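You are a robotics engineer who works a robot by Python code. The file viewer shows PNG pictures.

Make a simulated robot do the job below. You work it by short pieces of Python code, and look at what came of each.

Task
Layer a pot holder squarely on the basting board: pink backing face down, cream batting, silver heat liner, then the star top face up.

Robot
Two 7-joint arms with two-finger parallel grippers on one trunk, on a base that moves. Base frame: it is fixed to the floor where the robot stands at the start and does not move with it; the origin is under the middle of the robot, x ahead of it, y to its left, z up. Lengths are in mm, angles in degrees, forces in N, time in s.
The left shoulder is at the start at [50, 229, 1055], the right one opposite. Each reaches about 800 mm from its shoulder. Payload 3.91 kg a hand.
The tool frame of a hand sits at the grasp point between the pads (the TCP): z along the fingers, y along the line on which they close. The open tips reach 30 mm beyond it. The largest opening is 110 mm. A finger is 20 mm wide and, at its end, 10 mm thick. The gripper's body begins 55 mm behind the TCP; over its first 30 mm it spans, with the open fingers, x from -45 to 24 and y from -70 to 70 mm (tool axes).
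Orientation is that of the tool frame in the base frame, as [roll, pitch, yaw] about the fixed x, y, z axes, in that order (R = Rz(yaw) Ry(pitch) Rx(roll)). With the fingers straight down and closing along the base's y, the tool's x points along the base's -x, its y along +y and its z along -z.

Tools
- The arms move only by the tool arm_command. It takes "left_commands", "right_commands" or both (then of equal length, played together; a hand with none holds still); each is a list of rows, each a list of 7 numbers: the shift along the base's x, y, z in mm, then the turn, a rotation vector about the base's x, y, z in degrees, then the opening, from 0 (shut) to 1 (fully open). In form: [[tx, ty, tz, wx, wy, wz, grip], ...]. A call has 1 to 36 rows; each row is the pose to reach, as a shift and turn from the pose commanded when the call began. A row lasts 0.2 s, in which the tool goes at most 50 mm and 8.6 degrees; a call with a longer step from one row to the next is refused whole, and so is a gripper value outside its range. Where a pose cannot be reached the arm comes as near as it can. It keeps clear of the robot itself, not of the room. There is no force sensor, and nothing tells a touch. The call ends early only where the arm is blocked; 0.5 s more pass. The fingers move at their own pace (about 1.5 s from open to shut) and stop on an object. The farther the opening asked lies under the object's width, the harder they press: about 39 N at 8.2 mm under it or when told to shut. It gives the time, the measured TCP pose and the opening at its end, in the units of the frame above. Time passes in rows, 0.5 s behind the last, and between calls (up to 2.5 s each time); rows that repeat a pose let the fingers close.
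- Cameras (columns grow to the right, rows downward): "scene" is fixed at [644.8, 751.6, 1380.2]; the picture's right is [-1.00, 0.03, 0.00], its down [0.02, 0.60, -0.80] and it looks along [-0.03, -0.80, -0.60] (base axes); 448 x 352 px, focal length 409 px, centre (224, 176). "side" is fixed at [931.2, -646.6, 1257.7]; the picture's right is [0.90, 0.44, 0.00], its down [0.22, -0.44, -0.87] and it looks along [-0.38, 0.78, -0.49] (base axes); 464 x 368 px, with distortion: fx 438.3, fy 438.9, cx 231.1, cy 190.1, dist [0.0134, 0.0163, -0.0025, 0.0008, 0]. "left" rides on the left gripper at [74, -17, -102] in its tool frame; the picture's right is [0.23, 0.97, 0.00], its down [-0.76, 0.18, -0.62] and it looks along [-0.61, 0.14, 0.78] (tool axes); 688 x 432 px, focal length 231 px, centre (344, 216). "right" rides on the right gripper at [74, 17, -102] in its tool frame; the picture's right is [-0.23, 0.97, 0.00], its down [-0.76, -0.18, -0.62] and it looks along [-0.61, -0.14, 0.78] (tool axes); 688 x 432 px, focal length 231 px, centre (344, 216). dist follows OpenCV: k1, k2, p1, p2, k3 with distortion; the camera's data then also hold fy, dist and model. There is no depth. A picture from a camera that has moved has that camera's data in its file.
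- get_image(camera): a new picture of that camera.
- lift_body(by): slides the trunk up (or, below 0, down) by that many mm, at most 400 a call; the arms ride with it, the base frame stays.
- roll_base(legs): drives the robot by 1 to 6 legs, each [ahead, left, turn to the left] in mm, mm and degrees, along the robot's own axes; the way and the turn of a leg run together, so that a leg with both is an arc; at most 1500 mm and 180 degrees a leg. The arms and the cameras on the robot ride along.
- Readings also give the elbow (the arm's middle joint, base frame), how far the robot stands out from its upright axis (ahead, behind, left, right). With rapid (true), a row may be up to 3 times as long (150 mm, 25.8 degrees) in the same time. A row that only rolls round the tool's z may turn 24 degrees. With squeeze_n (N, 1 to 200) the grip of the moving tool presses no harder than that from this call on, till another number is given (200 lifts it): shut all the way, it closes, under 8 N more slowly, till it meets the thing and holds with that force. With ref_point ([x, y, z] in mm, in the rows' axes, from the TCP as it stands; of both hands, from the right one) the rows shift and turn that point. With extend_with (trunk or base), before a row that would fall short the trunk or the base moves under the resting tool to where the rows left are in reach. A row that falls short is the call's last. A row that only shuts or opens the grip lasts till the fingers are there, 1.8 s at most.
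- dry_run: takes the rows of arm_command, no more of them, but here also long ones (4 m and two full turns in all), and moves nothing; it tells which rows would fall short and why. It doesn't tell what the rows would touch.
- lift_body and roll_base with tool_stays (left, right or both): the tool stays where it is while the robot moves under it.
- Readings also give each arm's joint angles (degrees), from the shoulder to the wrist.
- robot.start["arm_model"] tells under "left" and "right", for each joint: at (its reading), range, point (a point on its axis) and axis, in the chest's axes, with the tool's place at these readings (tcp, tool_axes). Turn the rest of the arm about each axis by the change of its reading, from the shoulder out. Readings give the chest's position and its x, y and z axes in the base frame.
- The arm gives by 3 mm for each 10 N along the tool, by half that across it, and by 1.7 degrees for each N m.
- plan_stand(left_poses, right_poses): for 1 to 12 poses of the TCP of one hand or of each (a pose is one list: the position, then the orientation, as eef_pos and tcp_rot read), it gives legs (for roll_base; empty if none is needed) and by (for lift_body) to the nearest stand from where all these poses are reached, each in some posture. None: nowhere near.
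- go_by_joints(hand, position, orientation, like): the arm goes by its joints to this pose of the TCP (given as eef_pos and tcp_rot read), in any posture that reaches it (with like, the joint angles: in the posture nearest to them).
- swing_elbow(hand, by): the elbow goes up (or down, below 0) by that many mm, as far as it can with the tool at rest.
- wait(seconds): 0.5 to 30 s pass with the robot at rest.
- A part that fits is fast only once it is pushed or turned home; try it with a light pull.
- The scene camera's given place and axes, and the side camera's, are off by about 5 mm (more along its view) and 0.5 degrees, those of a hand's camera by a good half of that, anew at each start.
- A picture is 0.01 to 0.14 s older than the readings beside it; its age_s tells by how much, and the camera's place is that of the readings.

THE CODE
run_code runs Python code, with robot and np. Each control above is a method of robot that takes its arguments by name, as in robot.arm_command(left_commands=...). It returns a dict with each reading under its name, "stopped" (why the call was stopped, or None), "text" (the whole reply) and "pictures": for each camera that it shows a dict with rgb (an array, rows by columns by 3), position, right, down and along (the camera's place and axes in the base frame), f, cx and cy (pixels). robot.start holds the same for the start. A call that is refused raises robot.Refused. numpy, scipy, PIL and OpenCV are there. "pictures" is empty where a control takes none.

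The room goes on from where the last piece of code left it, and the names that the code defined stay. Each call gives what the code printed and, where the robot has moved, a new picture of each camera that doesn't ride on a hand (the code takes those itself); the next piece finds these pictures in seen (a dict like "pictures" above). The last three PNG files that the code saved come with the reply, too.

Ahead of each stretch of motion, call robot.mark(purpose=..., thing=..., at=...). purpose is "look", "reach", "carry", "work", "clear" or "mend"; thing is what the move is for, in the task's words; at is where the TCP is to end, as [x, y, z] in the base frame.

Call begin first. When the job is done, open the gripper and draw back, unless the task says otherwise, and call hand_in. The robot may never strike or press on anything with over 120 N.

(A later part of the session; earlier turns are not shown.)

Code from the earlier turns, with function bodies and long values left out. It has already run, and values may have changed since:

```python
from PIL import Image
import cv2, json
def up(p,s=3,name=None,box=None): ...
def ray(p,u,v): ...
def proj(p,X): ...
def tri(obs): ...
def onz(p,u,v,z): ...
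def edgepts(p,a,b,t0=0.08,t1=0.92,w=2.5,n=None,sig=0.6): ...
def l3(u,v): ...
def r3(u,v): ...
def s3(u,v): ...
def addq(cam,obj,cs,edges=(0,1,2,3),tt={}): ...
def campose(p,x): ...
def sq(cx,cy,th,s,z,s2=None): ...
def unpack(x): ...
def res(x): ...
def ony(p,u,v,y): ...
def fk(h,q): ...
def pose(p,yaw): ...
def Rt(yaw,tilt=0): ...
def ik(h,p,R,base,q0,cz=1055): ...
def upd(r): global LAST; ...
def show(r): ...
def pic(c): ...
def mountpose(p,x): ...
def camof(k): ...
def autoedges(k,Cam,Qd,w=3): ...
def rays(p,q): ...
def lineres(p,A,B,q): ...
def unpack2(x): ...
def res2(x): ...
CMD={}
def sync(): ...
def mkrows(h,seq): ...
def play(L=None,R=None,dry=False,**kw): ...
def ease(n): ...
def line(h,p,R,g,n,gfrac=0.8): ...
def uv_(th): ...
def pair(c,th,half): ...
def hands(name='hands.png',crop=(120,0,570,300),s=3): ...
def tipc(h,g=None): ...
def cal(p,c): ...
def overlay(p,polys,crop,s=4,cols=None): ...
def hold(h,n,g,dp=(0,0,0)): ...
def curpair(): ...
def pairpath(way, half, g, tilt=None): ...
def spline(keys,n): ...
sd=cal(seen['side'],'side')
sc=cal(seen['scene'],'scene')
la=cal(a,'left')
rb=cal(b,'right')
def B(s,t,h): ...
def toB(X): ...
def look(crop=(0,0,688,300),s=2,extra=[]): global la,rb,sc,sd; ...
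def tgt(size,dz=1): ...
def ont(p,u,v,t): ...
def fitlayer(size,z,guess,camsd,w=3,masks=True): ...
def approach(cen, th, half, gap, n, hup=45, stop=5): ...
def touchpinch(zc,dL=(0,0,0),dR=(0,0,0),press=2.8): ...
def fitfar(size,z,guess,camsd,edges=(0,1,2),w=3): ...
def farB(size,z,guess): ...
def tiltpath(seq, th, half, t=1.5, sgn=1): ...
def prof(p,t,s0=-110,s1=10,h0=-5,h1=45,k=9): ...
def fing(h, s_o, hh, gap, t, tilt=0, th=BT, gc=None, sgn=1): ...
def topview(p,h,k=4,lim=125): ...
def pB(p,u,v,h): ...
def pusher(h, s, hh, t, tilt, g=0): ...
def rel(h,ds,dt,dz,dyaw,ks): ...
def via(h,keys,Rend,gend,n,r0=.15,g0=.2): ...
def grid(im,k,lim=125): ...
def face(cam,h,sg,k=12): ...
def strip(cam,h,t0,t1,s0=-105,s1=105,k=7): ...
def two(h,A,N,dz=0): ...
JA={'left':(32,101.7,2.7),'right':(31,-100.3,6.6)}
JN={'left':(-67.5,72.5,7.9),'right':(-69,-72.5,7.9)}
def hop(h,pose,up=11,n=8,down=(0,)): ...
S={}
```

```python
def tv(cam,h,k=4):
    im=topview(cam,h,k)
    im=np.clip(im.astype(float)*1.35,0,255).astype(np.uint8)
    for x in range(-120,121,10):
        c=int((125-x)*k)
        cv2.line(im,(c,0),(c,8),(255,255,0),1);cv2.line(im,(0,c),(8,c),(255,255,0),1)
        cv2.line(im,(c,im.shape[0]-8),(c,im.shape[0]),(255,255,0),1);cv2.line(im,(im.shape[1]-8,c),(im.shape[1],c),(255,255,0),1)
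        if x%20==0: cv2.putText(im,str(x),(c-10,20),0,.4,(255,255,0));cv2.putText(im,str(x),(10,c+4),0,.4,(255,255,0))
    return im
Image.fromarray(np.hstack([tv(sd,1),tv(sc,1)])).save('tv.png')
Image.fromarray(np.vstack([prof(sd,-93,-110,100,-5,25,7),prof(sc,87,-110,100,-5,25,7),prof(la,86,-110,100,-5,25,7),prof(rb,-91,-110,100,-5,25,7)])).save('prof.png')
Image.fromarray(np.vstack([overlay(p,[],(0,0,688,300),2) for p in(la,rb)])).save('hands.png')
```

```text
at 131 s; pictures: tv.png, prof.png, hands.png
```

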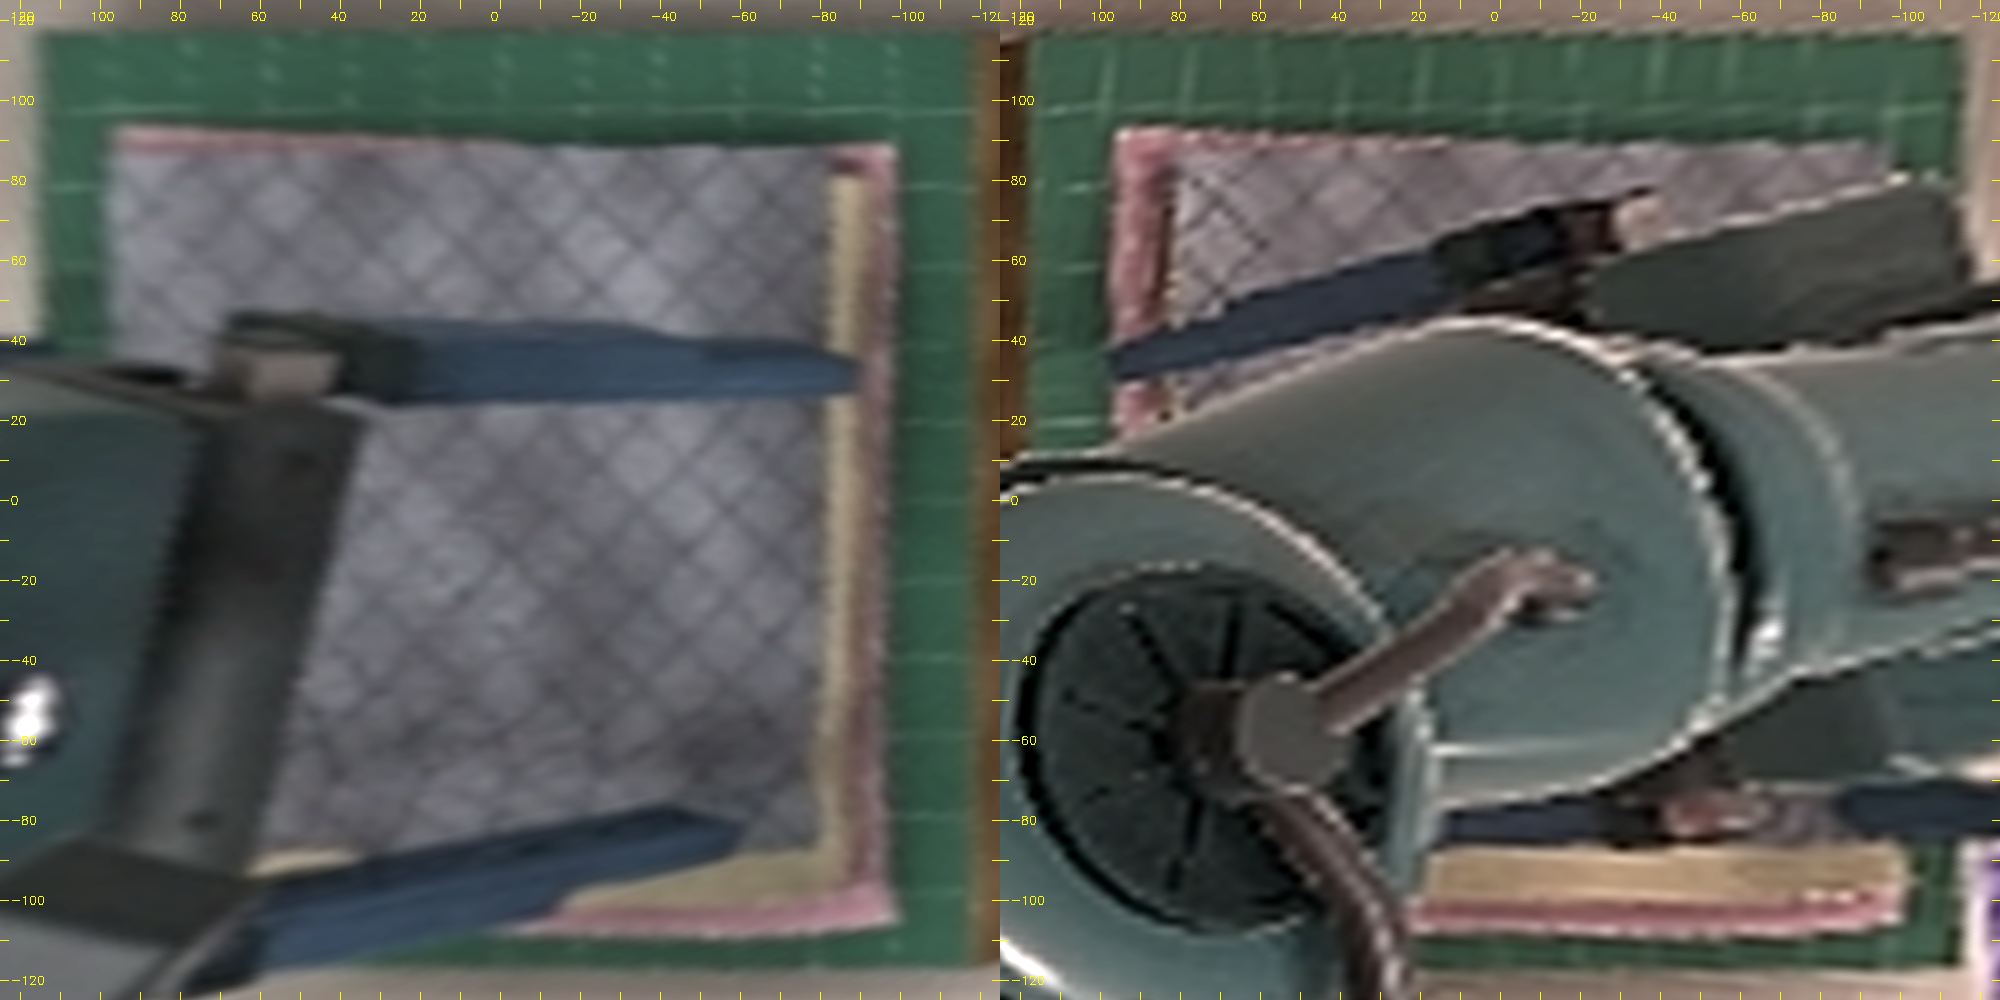

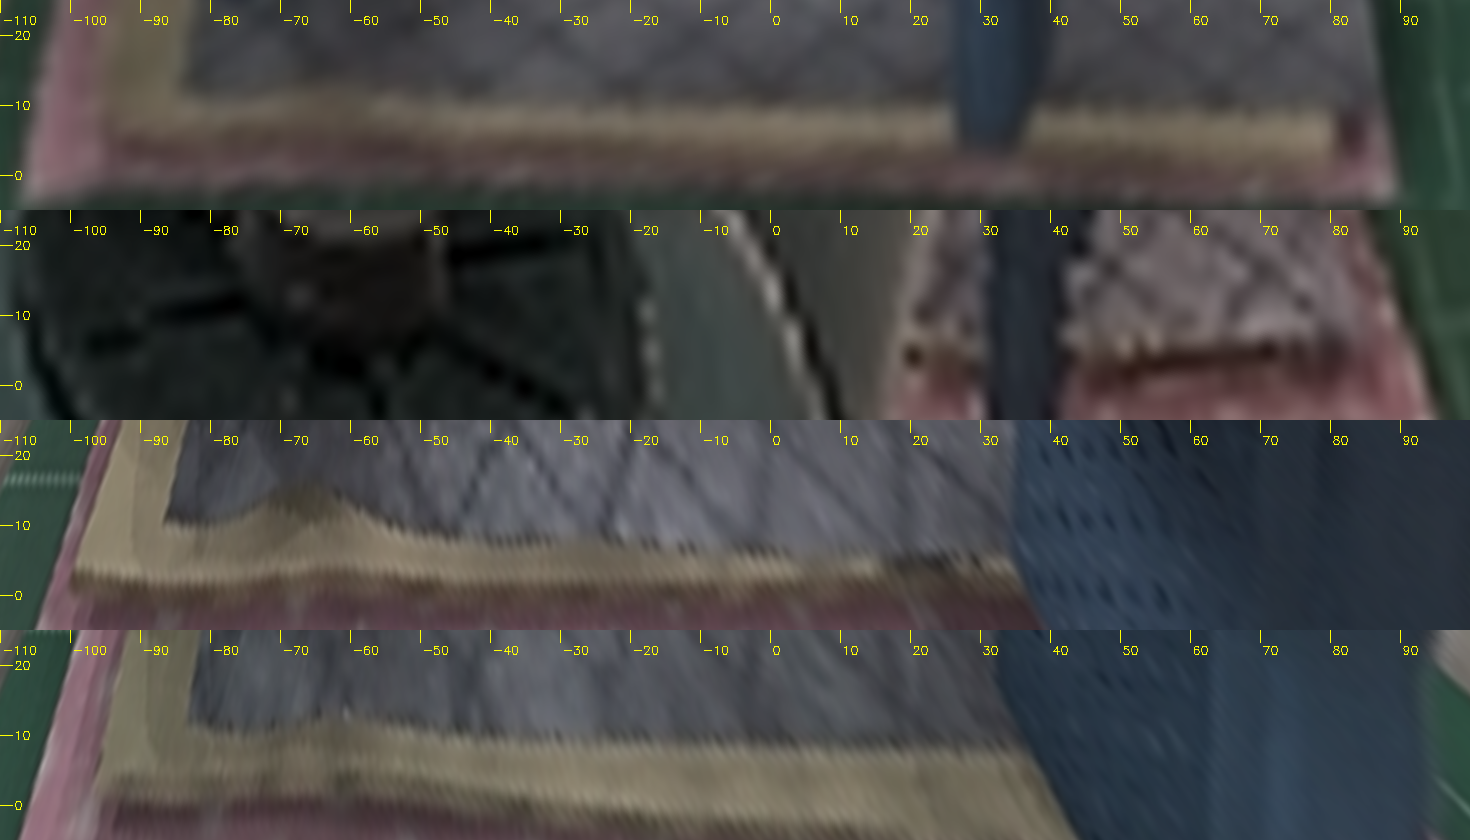

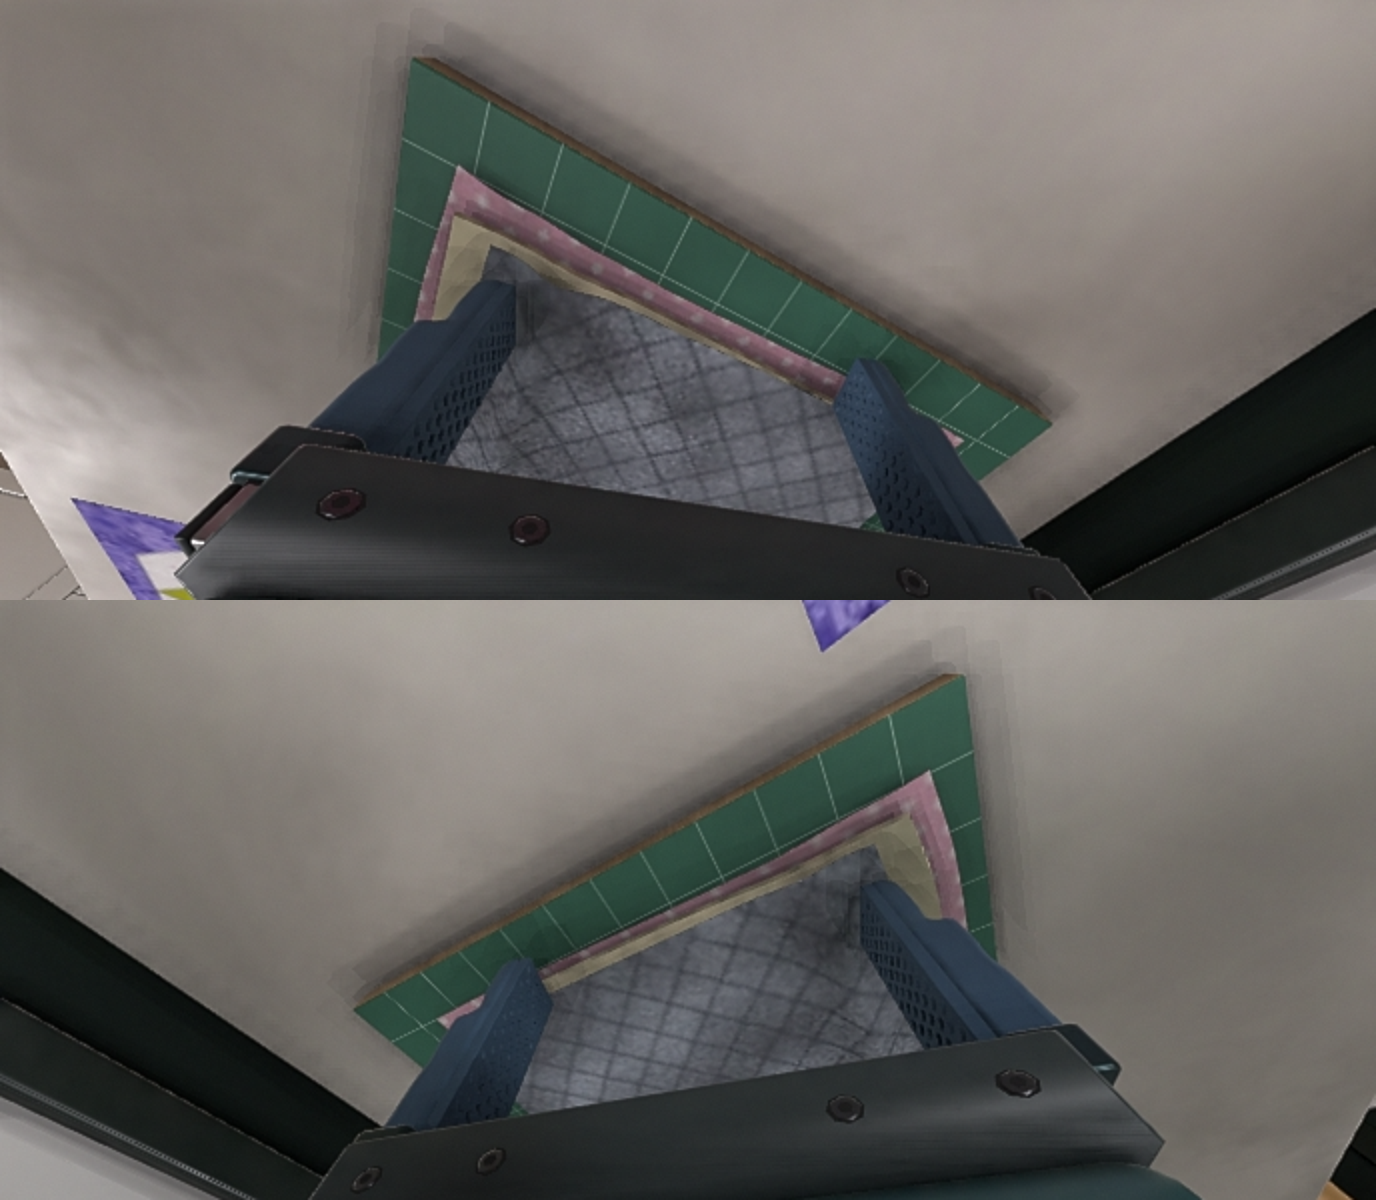

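```python
TQ={'left':57,'right':-59}
def qp(h,sf,hf,gap,hn,dz=0):
    # sf: inner face of the far finger; hf, hn: heights of far and near tips
    d=gap+10;ds=np.sqrt(d*d-(hn-hf)**2)
    return two(h,(sf+5,TQ[h],hf),(sf+5-ds,TQ[h],hn),dz)
S={}
for h in TQ:
    p,R_,g=qp(h,93.5,4.5,98,10.5)
    c=CMD[h]['p']
    S[h]=via(h,[c+(p-c)*[.25,.25,0]+[0,0,6],c+(p-c)*[.75,.75,0]+[0,0,6],p+[0,0,9],p],R_,g,10,r0=0.0,g0=.2)
    S[h]=[(a,b,(CMD[h]['g'] if i<3 else g)) for i,(a,b,_) in enumerate(S[h])]
    print(np.array([toB(x[0]) for x in S[h]]).round(1))
print(play(S['left'],S['right'],dry=True)[:300])
robot.mark(purpose='mend',thing='silver heat liner',at=list(map(float,S['left'][-1][0])))
r=play(S['left'],S['right'])
look(crop=(0,0,688,300),s=2)
Image.fromarray(np.vstack([strip(la,5,30,120,s0=-110,s1=120,k=6),strip(rb,5,-120,-30,s0=-110,s1=120,k=6)])).save('strips.png')
Image.fromarray(np.vstack([overlay(p,[],(0,0,688,300),2) for p in(la,rb)])).save('hands.png')
Image.fromarray(overlay(sd,[],(240,160,440,320),6)).save('side.png')
```

```text
[[-17.4  85.3  48.1]
 [-10.9  82.4  50.8]
 [ -2.8  78.8  51.8]
 [  6.3  74.7  51.8]
 [ 16.1  70.4  51.8]
 [ 25.8  66.1  51.8]
 [ 36.1  61.5  51.1]
 [ 45.   57.6  48.2]
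 [ 46.3  57.   43.8]
 [ 46.3  57.   37.5]]
[[-19.4 -84.5  50.1]
 [-12.7 -81.9  52.8]
 [ -4.3 -78.6  53.7]
 [  5.3 -74.9  53.7]
 [ 15.5 -71.   53.7]
 [ 25.5 -67.1  53.7]
 [ 36.  -63.   52.7]
 [ 44.9 -59.5  48.8]
 [ 46.3 -59.   43.8]
 [ 46.3 -59.   37.5]]
every row is in reach
left err [ 0.5 -0.5  1.5] [-0.1  0.   0.3] gap 98.5 at [859.7 116.5 808. ]
right err [ 0.3  1.  -0.4] [ 0.  -0.1 -0.2] gap 97.9 at [871.    2.6 806.1]
at 134 s; pictures: scene, side, strips.png, hands.png, side.png
```

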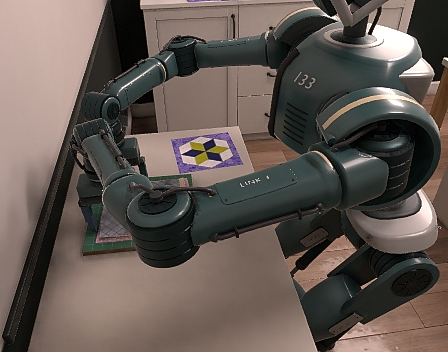

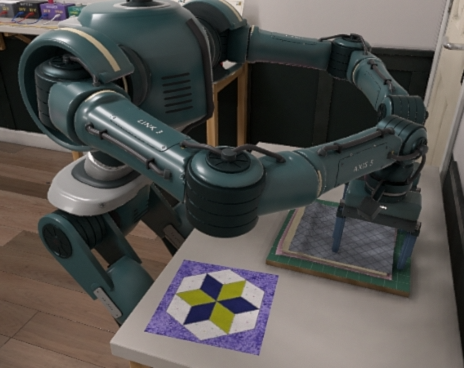

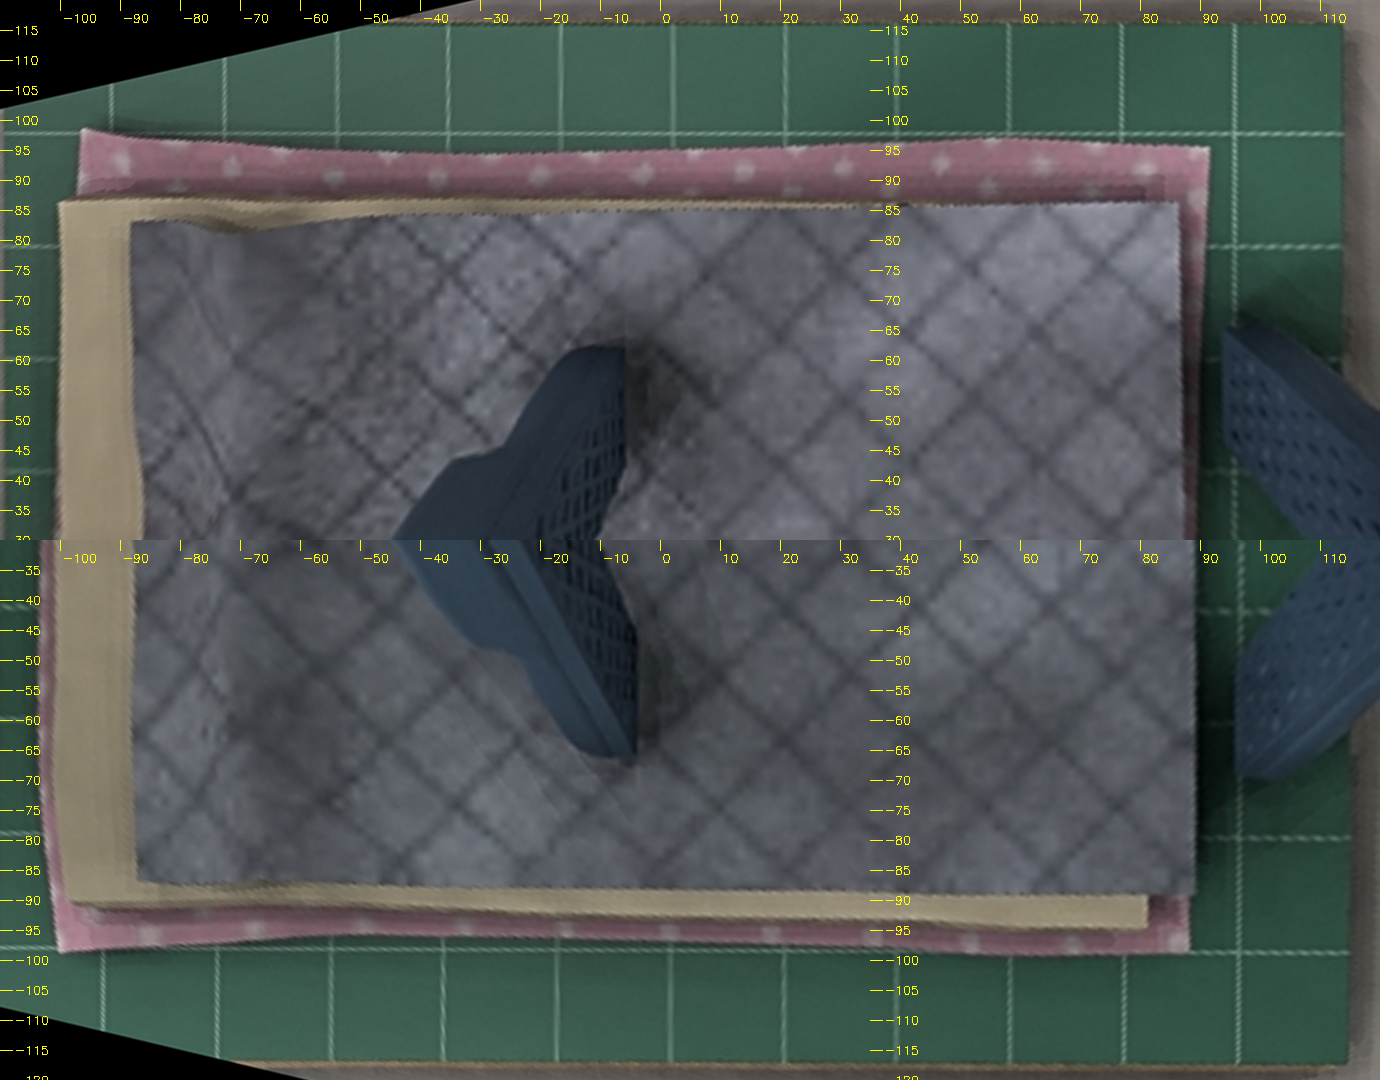

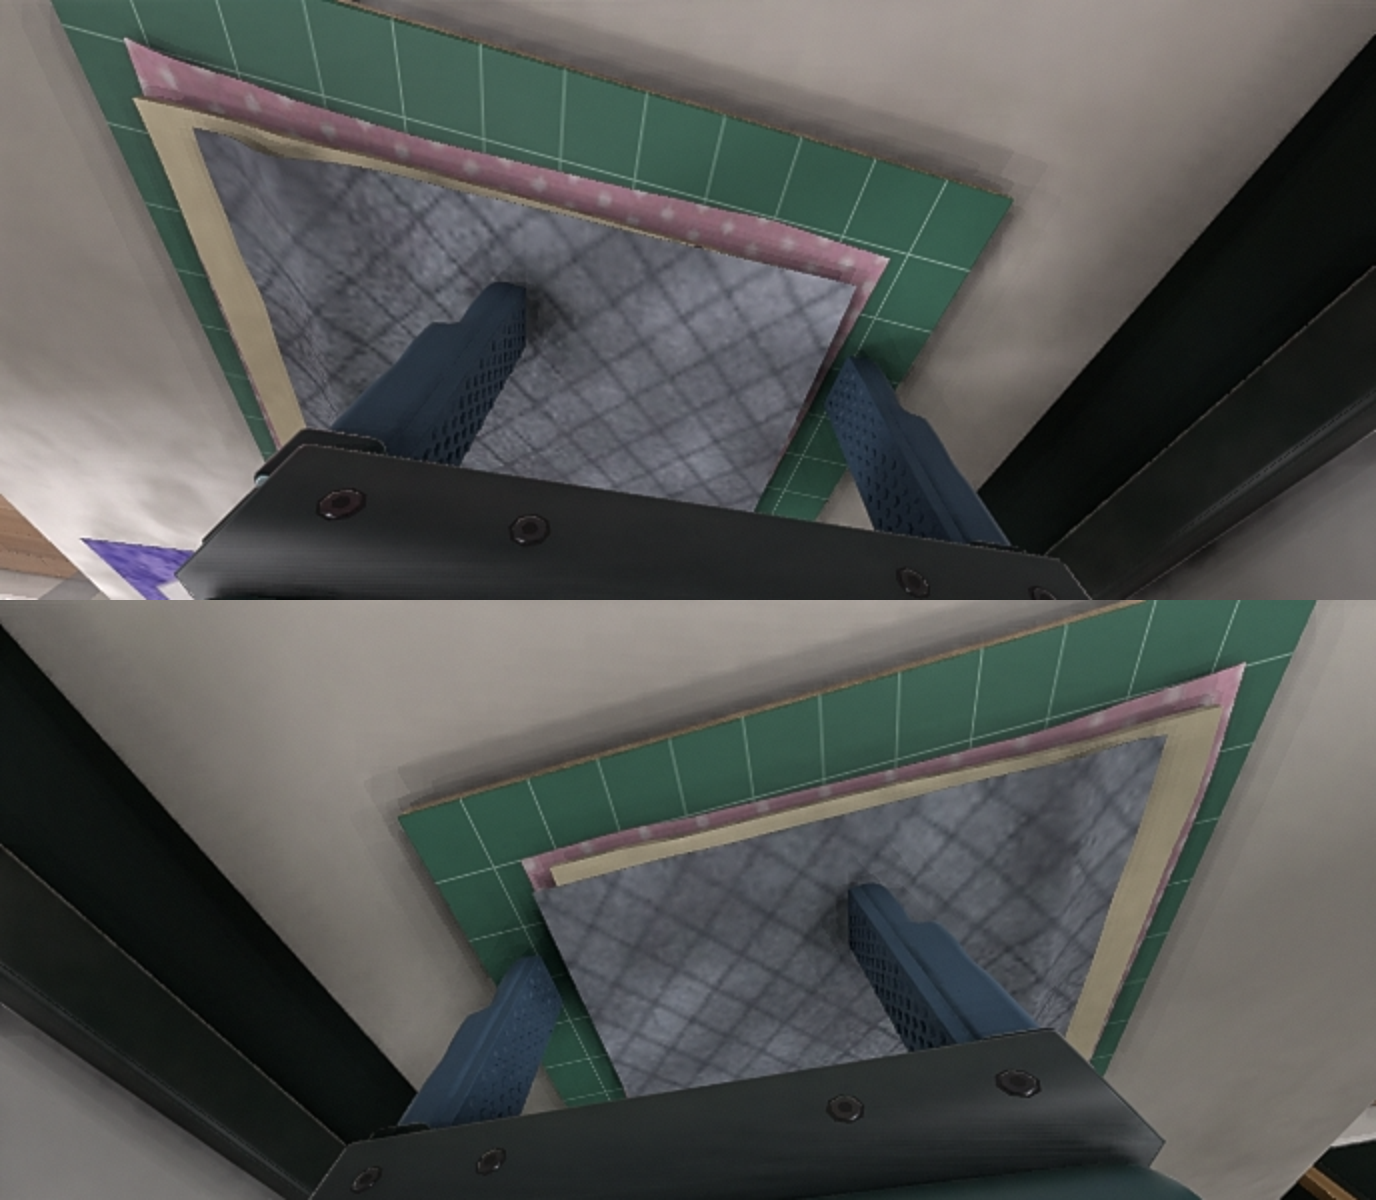

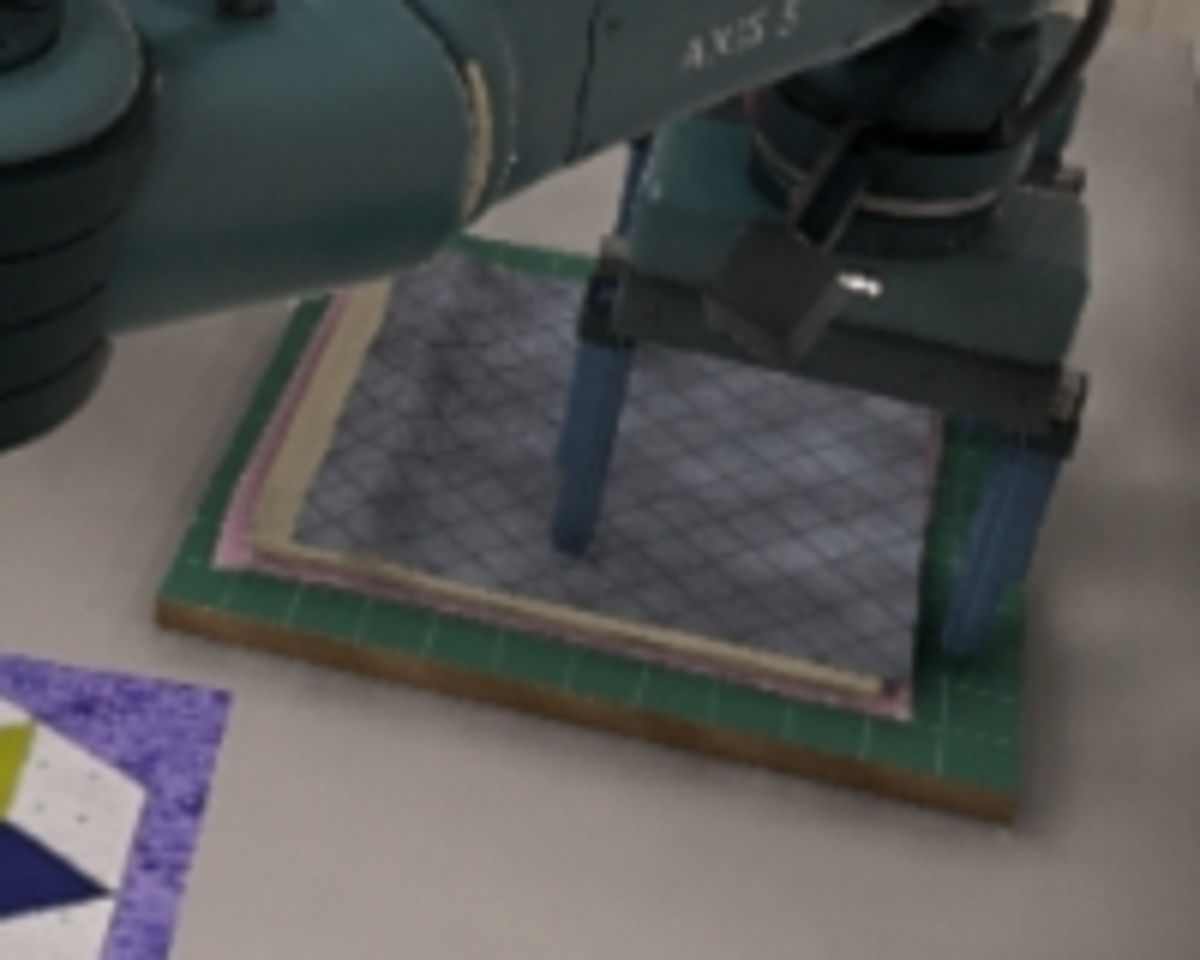

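```python
SF={'left':81.8,'right':79.6}
S={h:[qp(h,93.5+(SF[h]-93.5)*k,4.5,98,10.5) for k in(.35,.6,.82,1)] for h in TQ}
robot.mark(purpose='mend',thing='silver heat liner',at=list(map(float,S['left'][-1][0])))
r=play(S['left'],S['right'])
def look2():
    look(crop=(0,0,688,300),s=2)
    Image.fromarray(np.vstack([strip(la,5,20,120,s0=-110,s1=120,k=6),strip(rb,5,-120,-20,s0=-110,s1=120,k=6)])).save('strips.png')
    Image.fromarray(np.vstack([overlay(p,[],(0,0,688,300),2) for p in(la,rb)])).save('hands.png')
    Image.fromarray(overlay(sd,[],(240,160,440,320),6)).save('side.png')
look2()
```

```text
left err [-0.9 -1.7  0.7] [-0.1  0.   0.3] gap 98.5 at [846.6 114.2 807.2]
right err [0.3 0.4 0. ] [ 0.  -0.1 -0.2] gap 97.9 at [857.2   0.6 806.5]
at 135 s; pictures: scene, side, strips.png, hands.png, side.png
```

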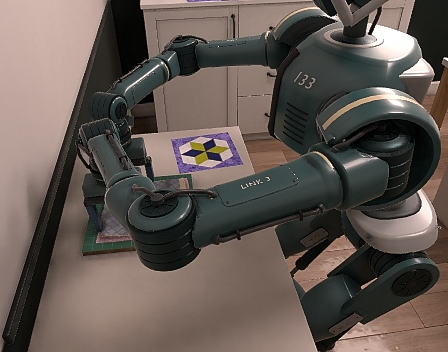

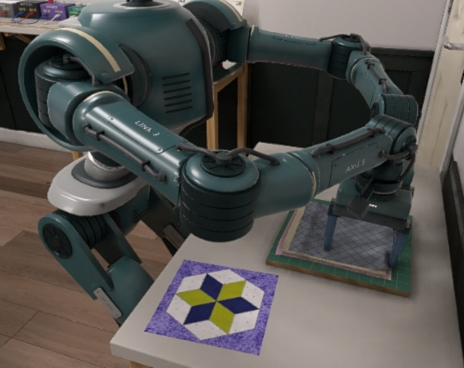

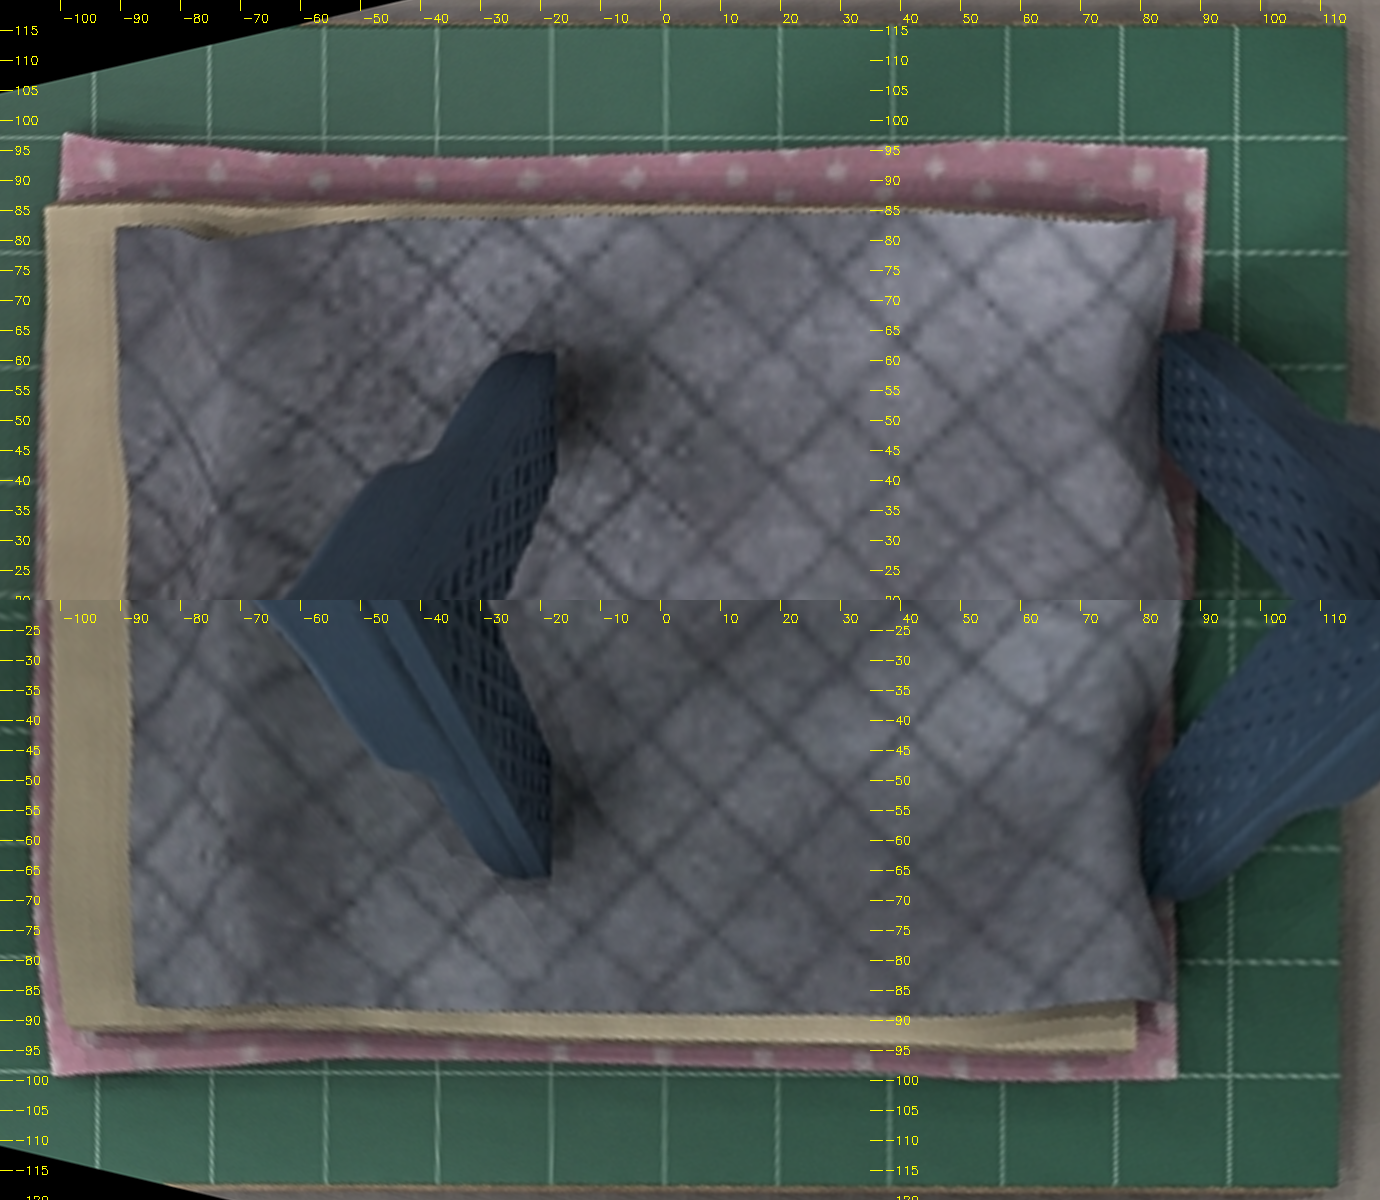

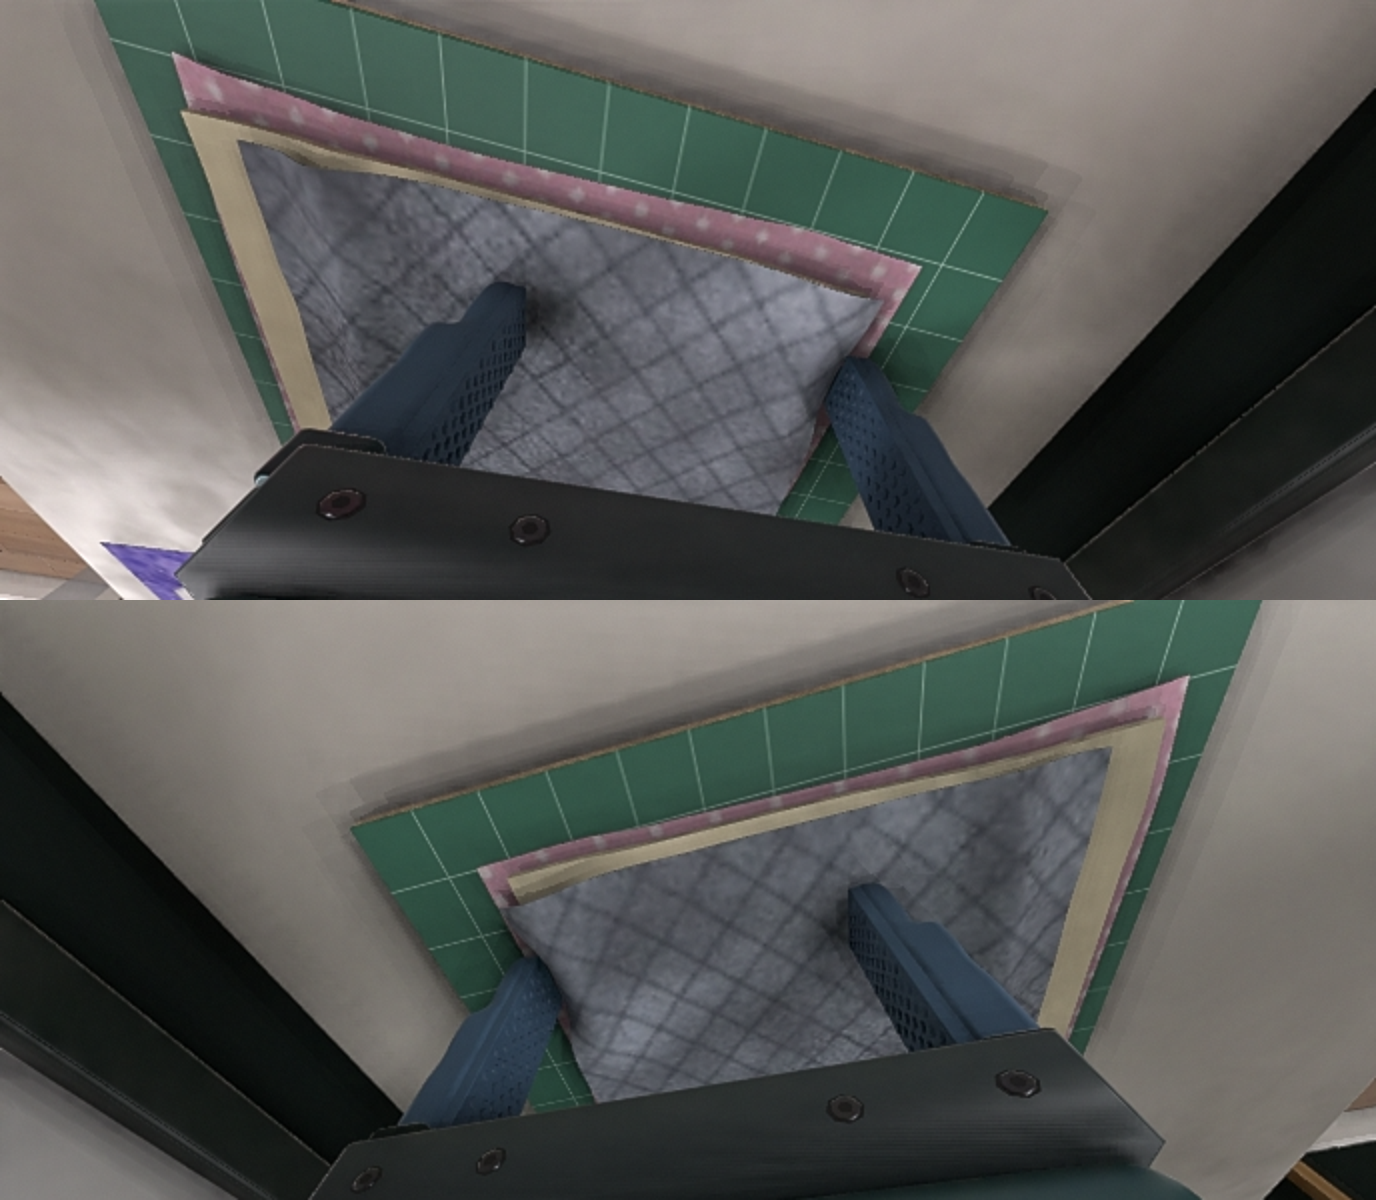

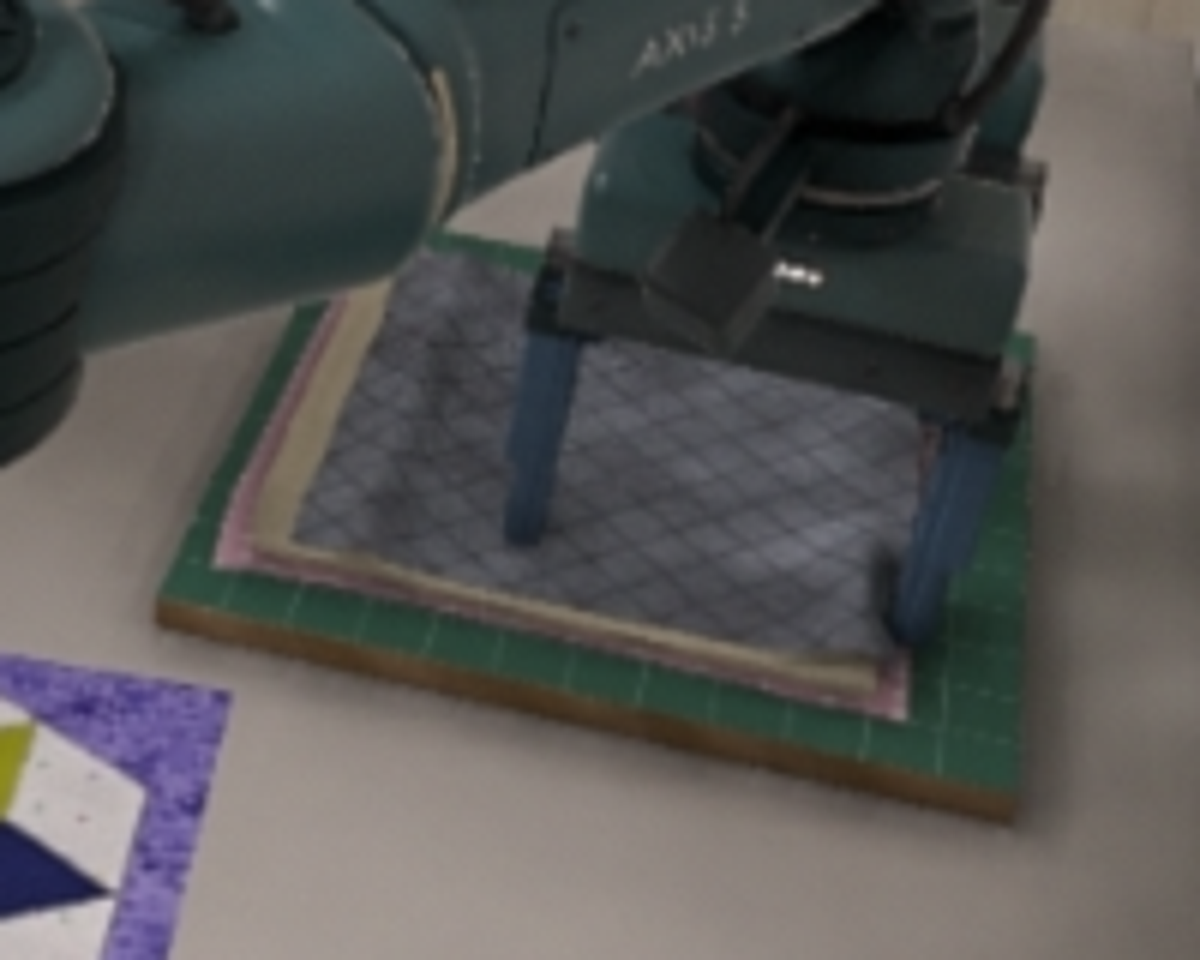

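```python
a=overlay(la,[],(350,110,490,250),6);b=overlay(rb,[],(220,110,360,250),6)
im=np.hstack([a,b]);im=np.clip(im.astype(float)*1.5,0,255).astype(np.uint8)
Image.fromarray(im).save('z.png')
im=np.vstack([prof(sd,-70,20,120,-8,25,12),prof(sd,-89,20,120,-8,25,12),prof(sc,67,20,120,-8,25,12)])
Image.fromarray(np.clip(im.astype(float)*1.5,0,255).astype(np.uint8)).save('prof.png')
```

```text
at 135 s; pictures: z.png, prof.png
```

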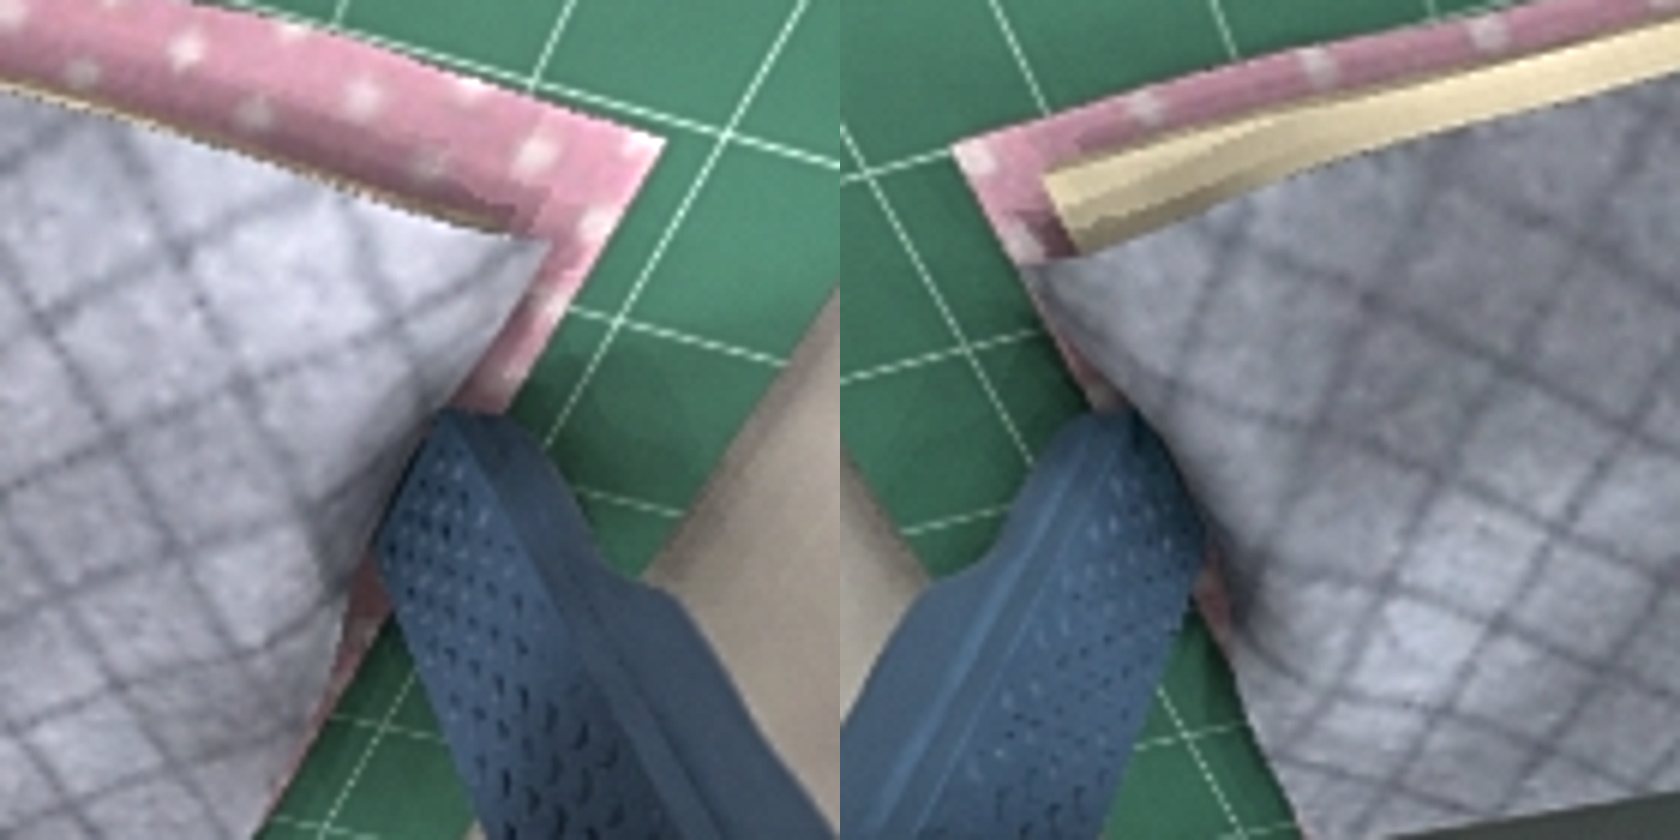

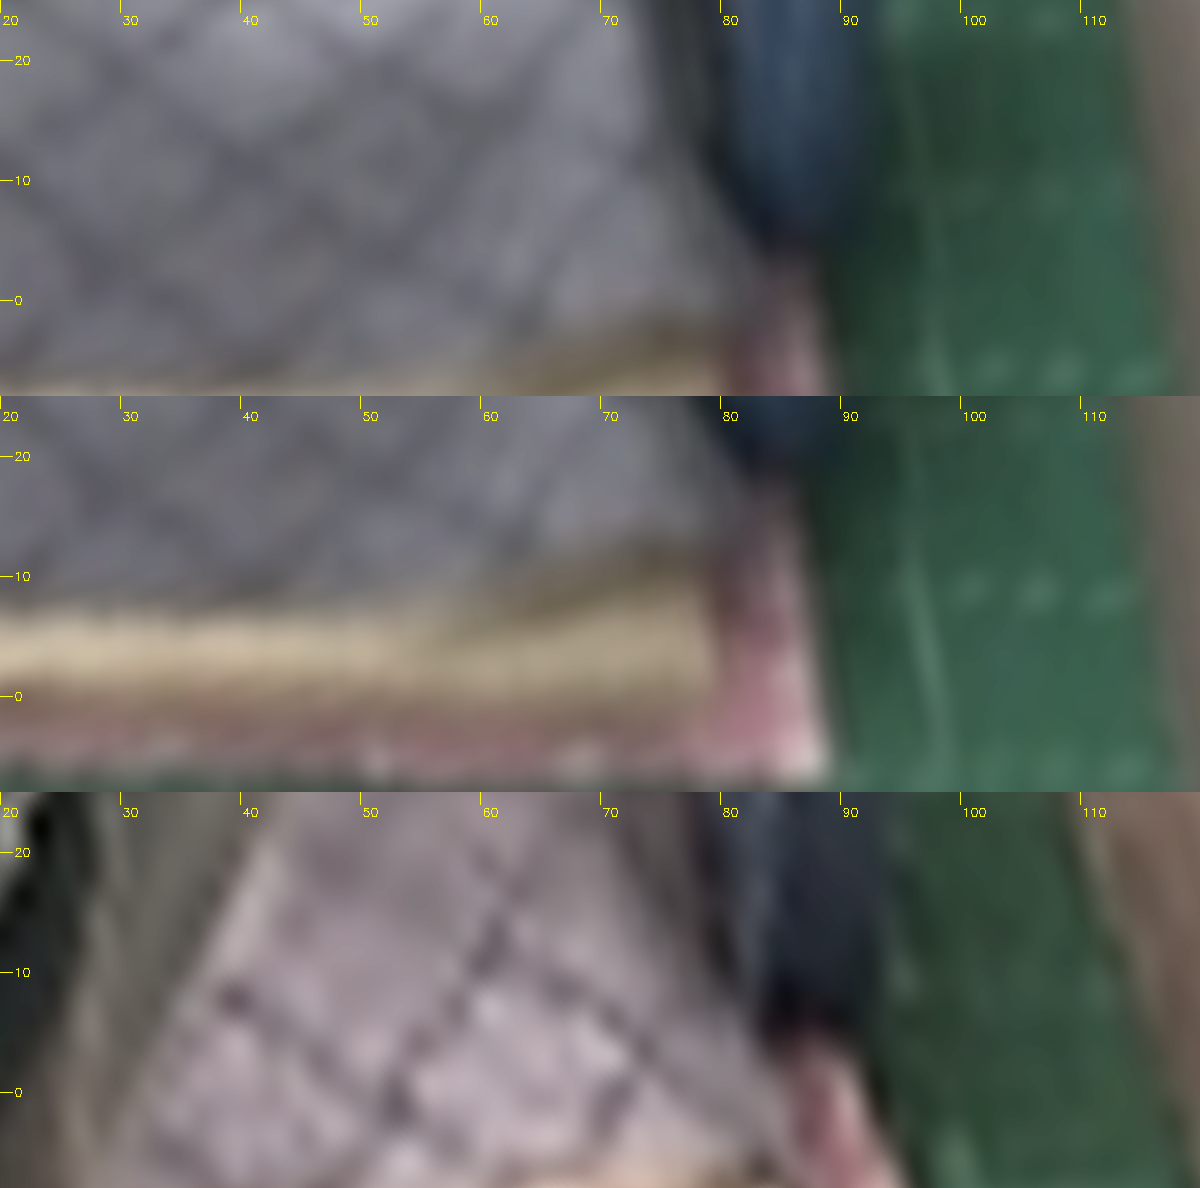

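```python
SF2={'left':74.8,'right':73.4}
S={}
for h in TQ:
    a,b=SF[h],SF2[h]
    S[h]=[qp(h,a+(b-a)*k,hf,98,hn) for k,hf,hn in[(.2,6.6,13.5),(.55,8.3,15),(1,8.3,14),(1,6.0,11),(1,3.7,6.2)]]
robot.mark(purpose='mend',thing='silver heat liner',at=list(map(float,S['left'][-1][0])))
r=play(S['left'],S['right'])
look2()
a=overlay(la,[],(350,110,490,250),6);b=overlay(rb,[],(220,110,360,250),6)
Image.fromarray(np.clip(np.hstack([a,b]).astype(float)*1.5,0,255).astype(np.uint8)).save('hands.png')
```

```text
left err [-0.3 -1.3  2.1] [-0.1 -0.1 -0.1] gap 98.4 at [839.2 113.8 806. ]
right err [1.8 1.  2.2] [-0.1  0.1 -0.3] gap 97.9 at [851.5   0.5 806.1]
at 136 s; pictures: scene, side, strips.png, side.png, hands.png
```

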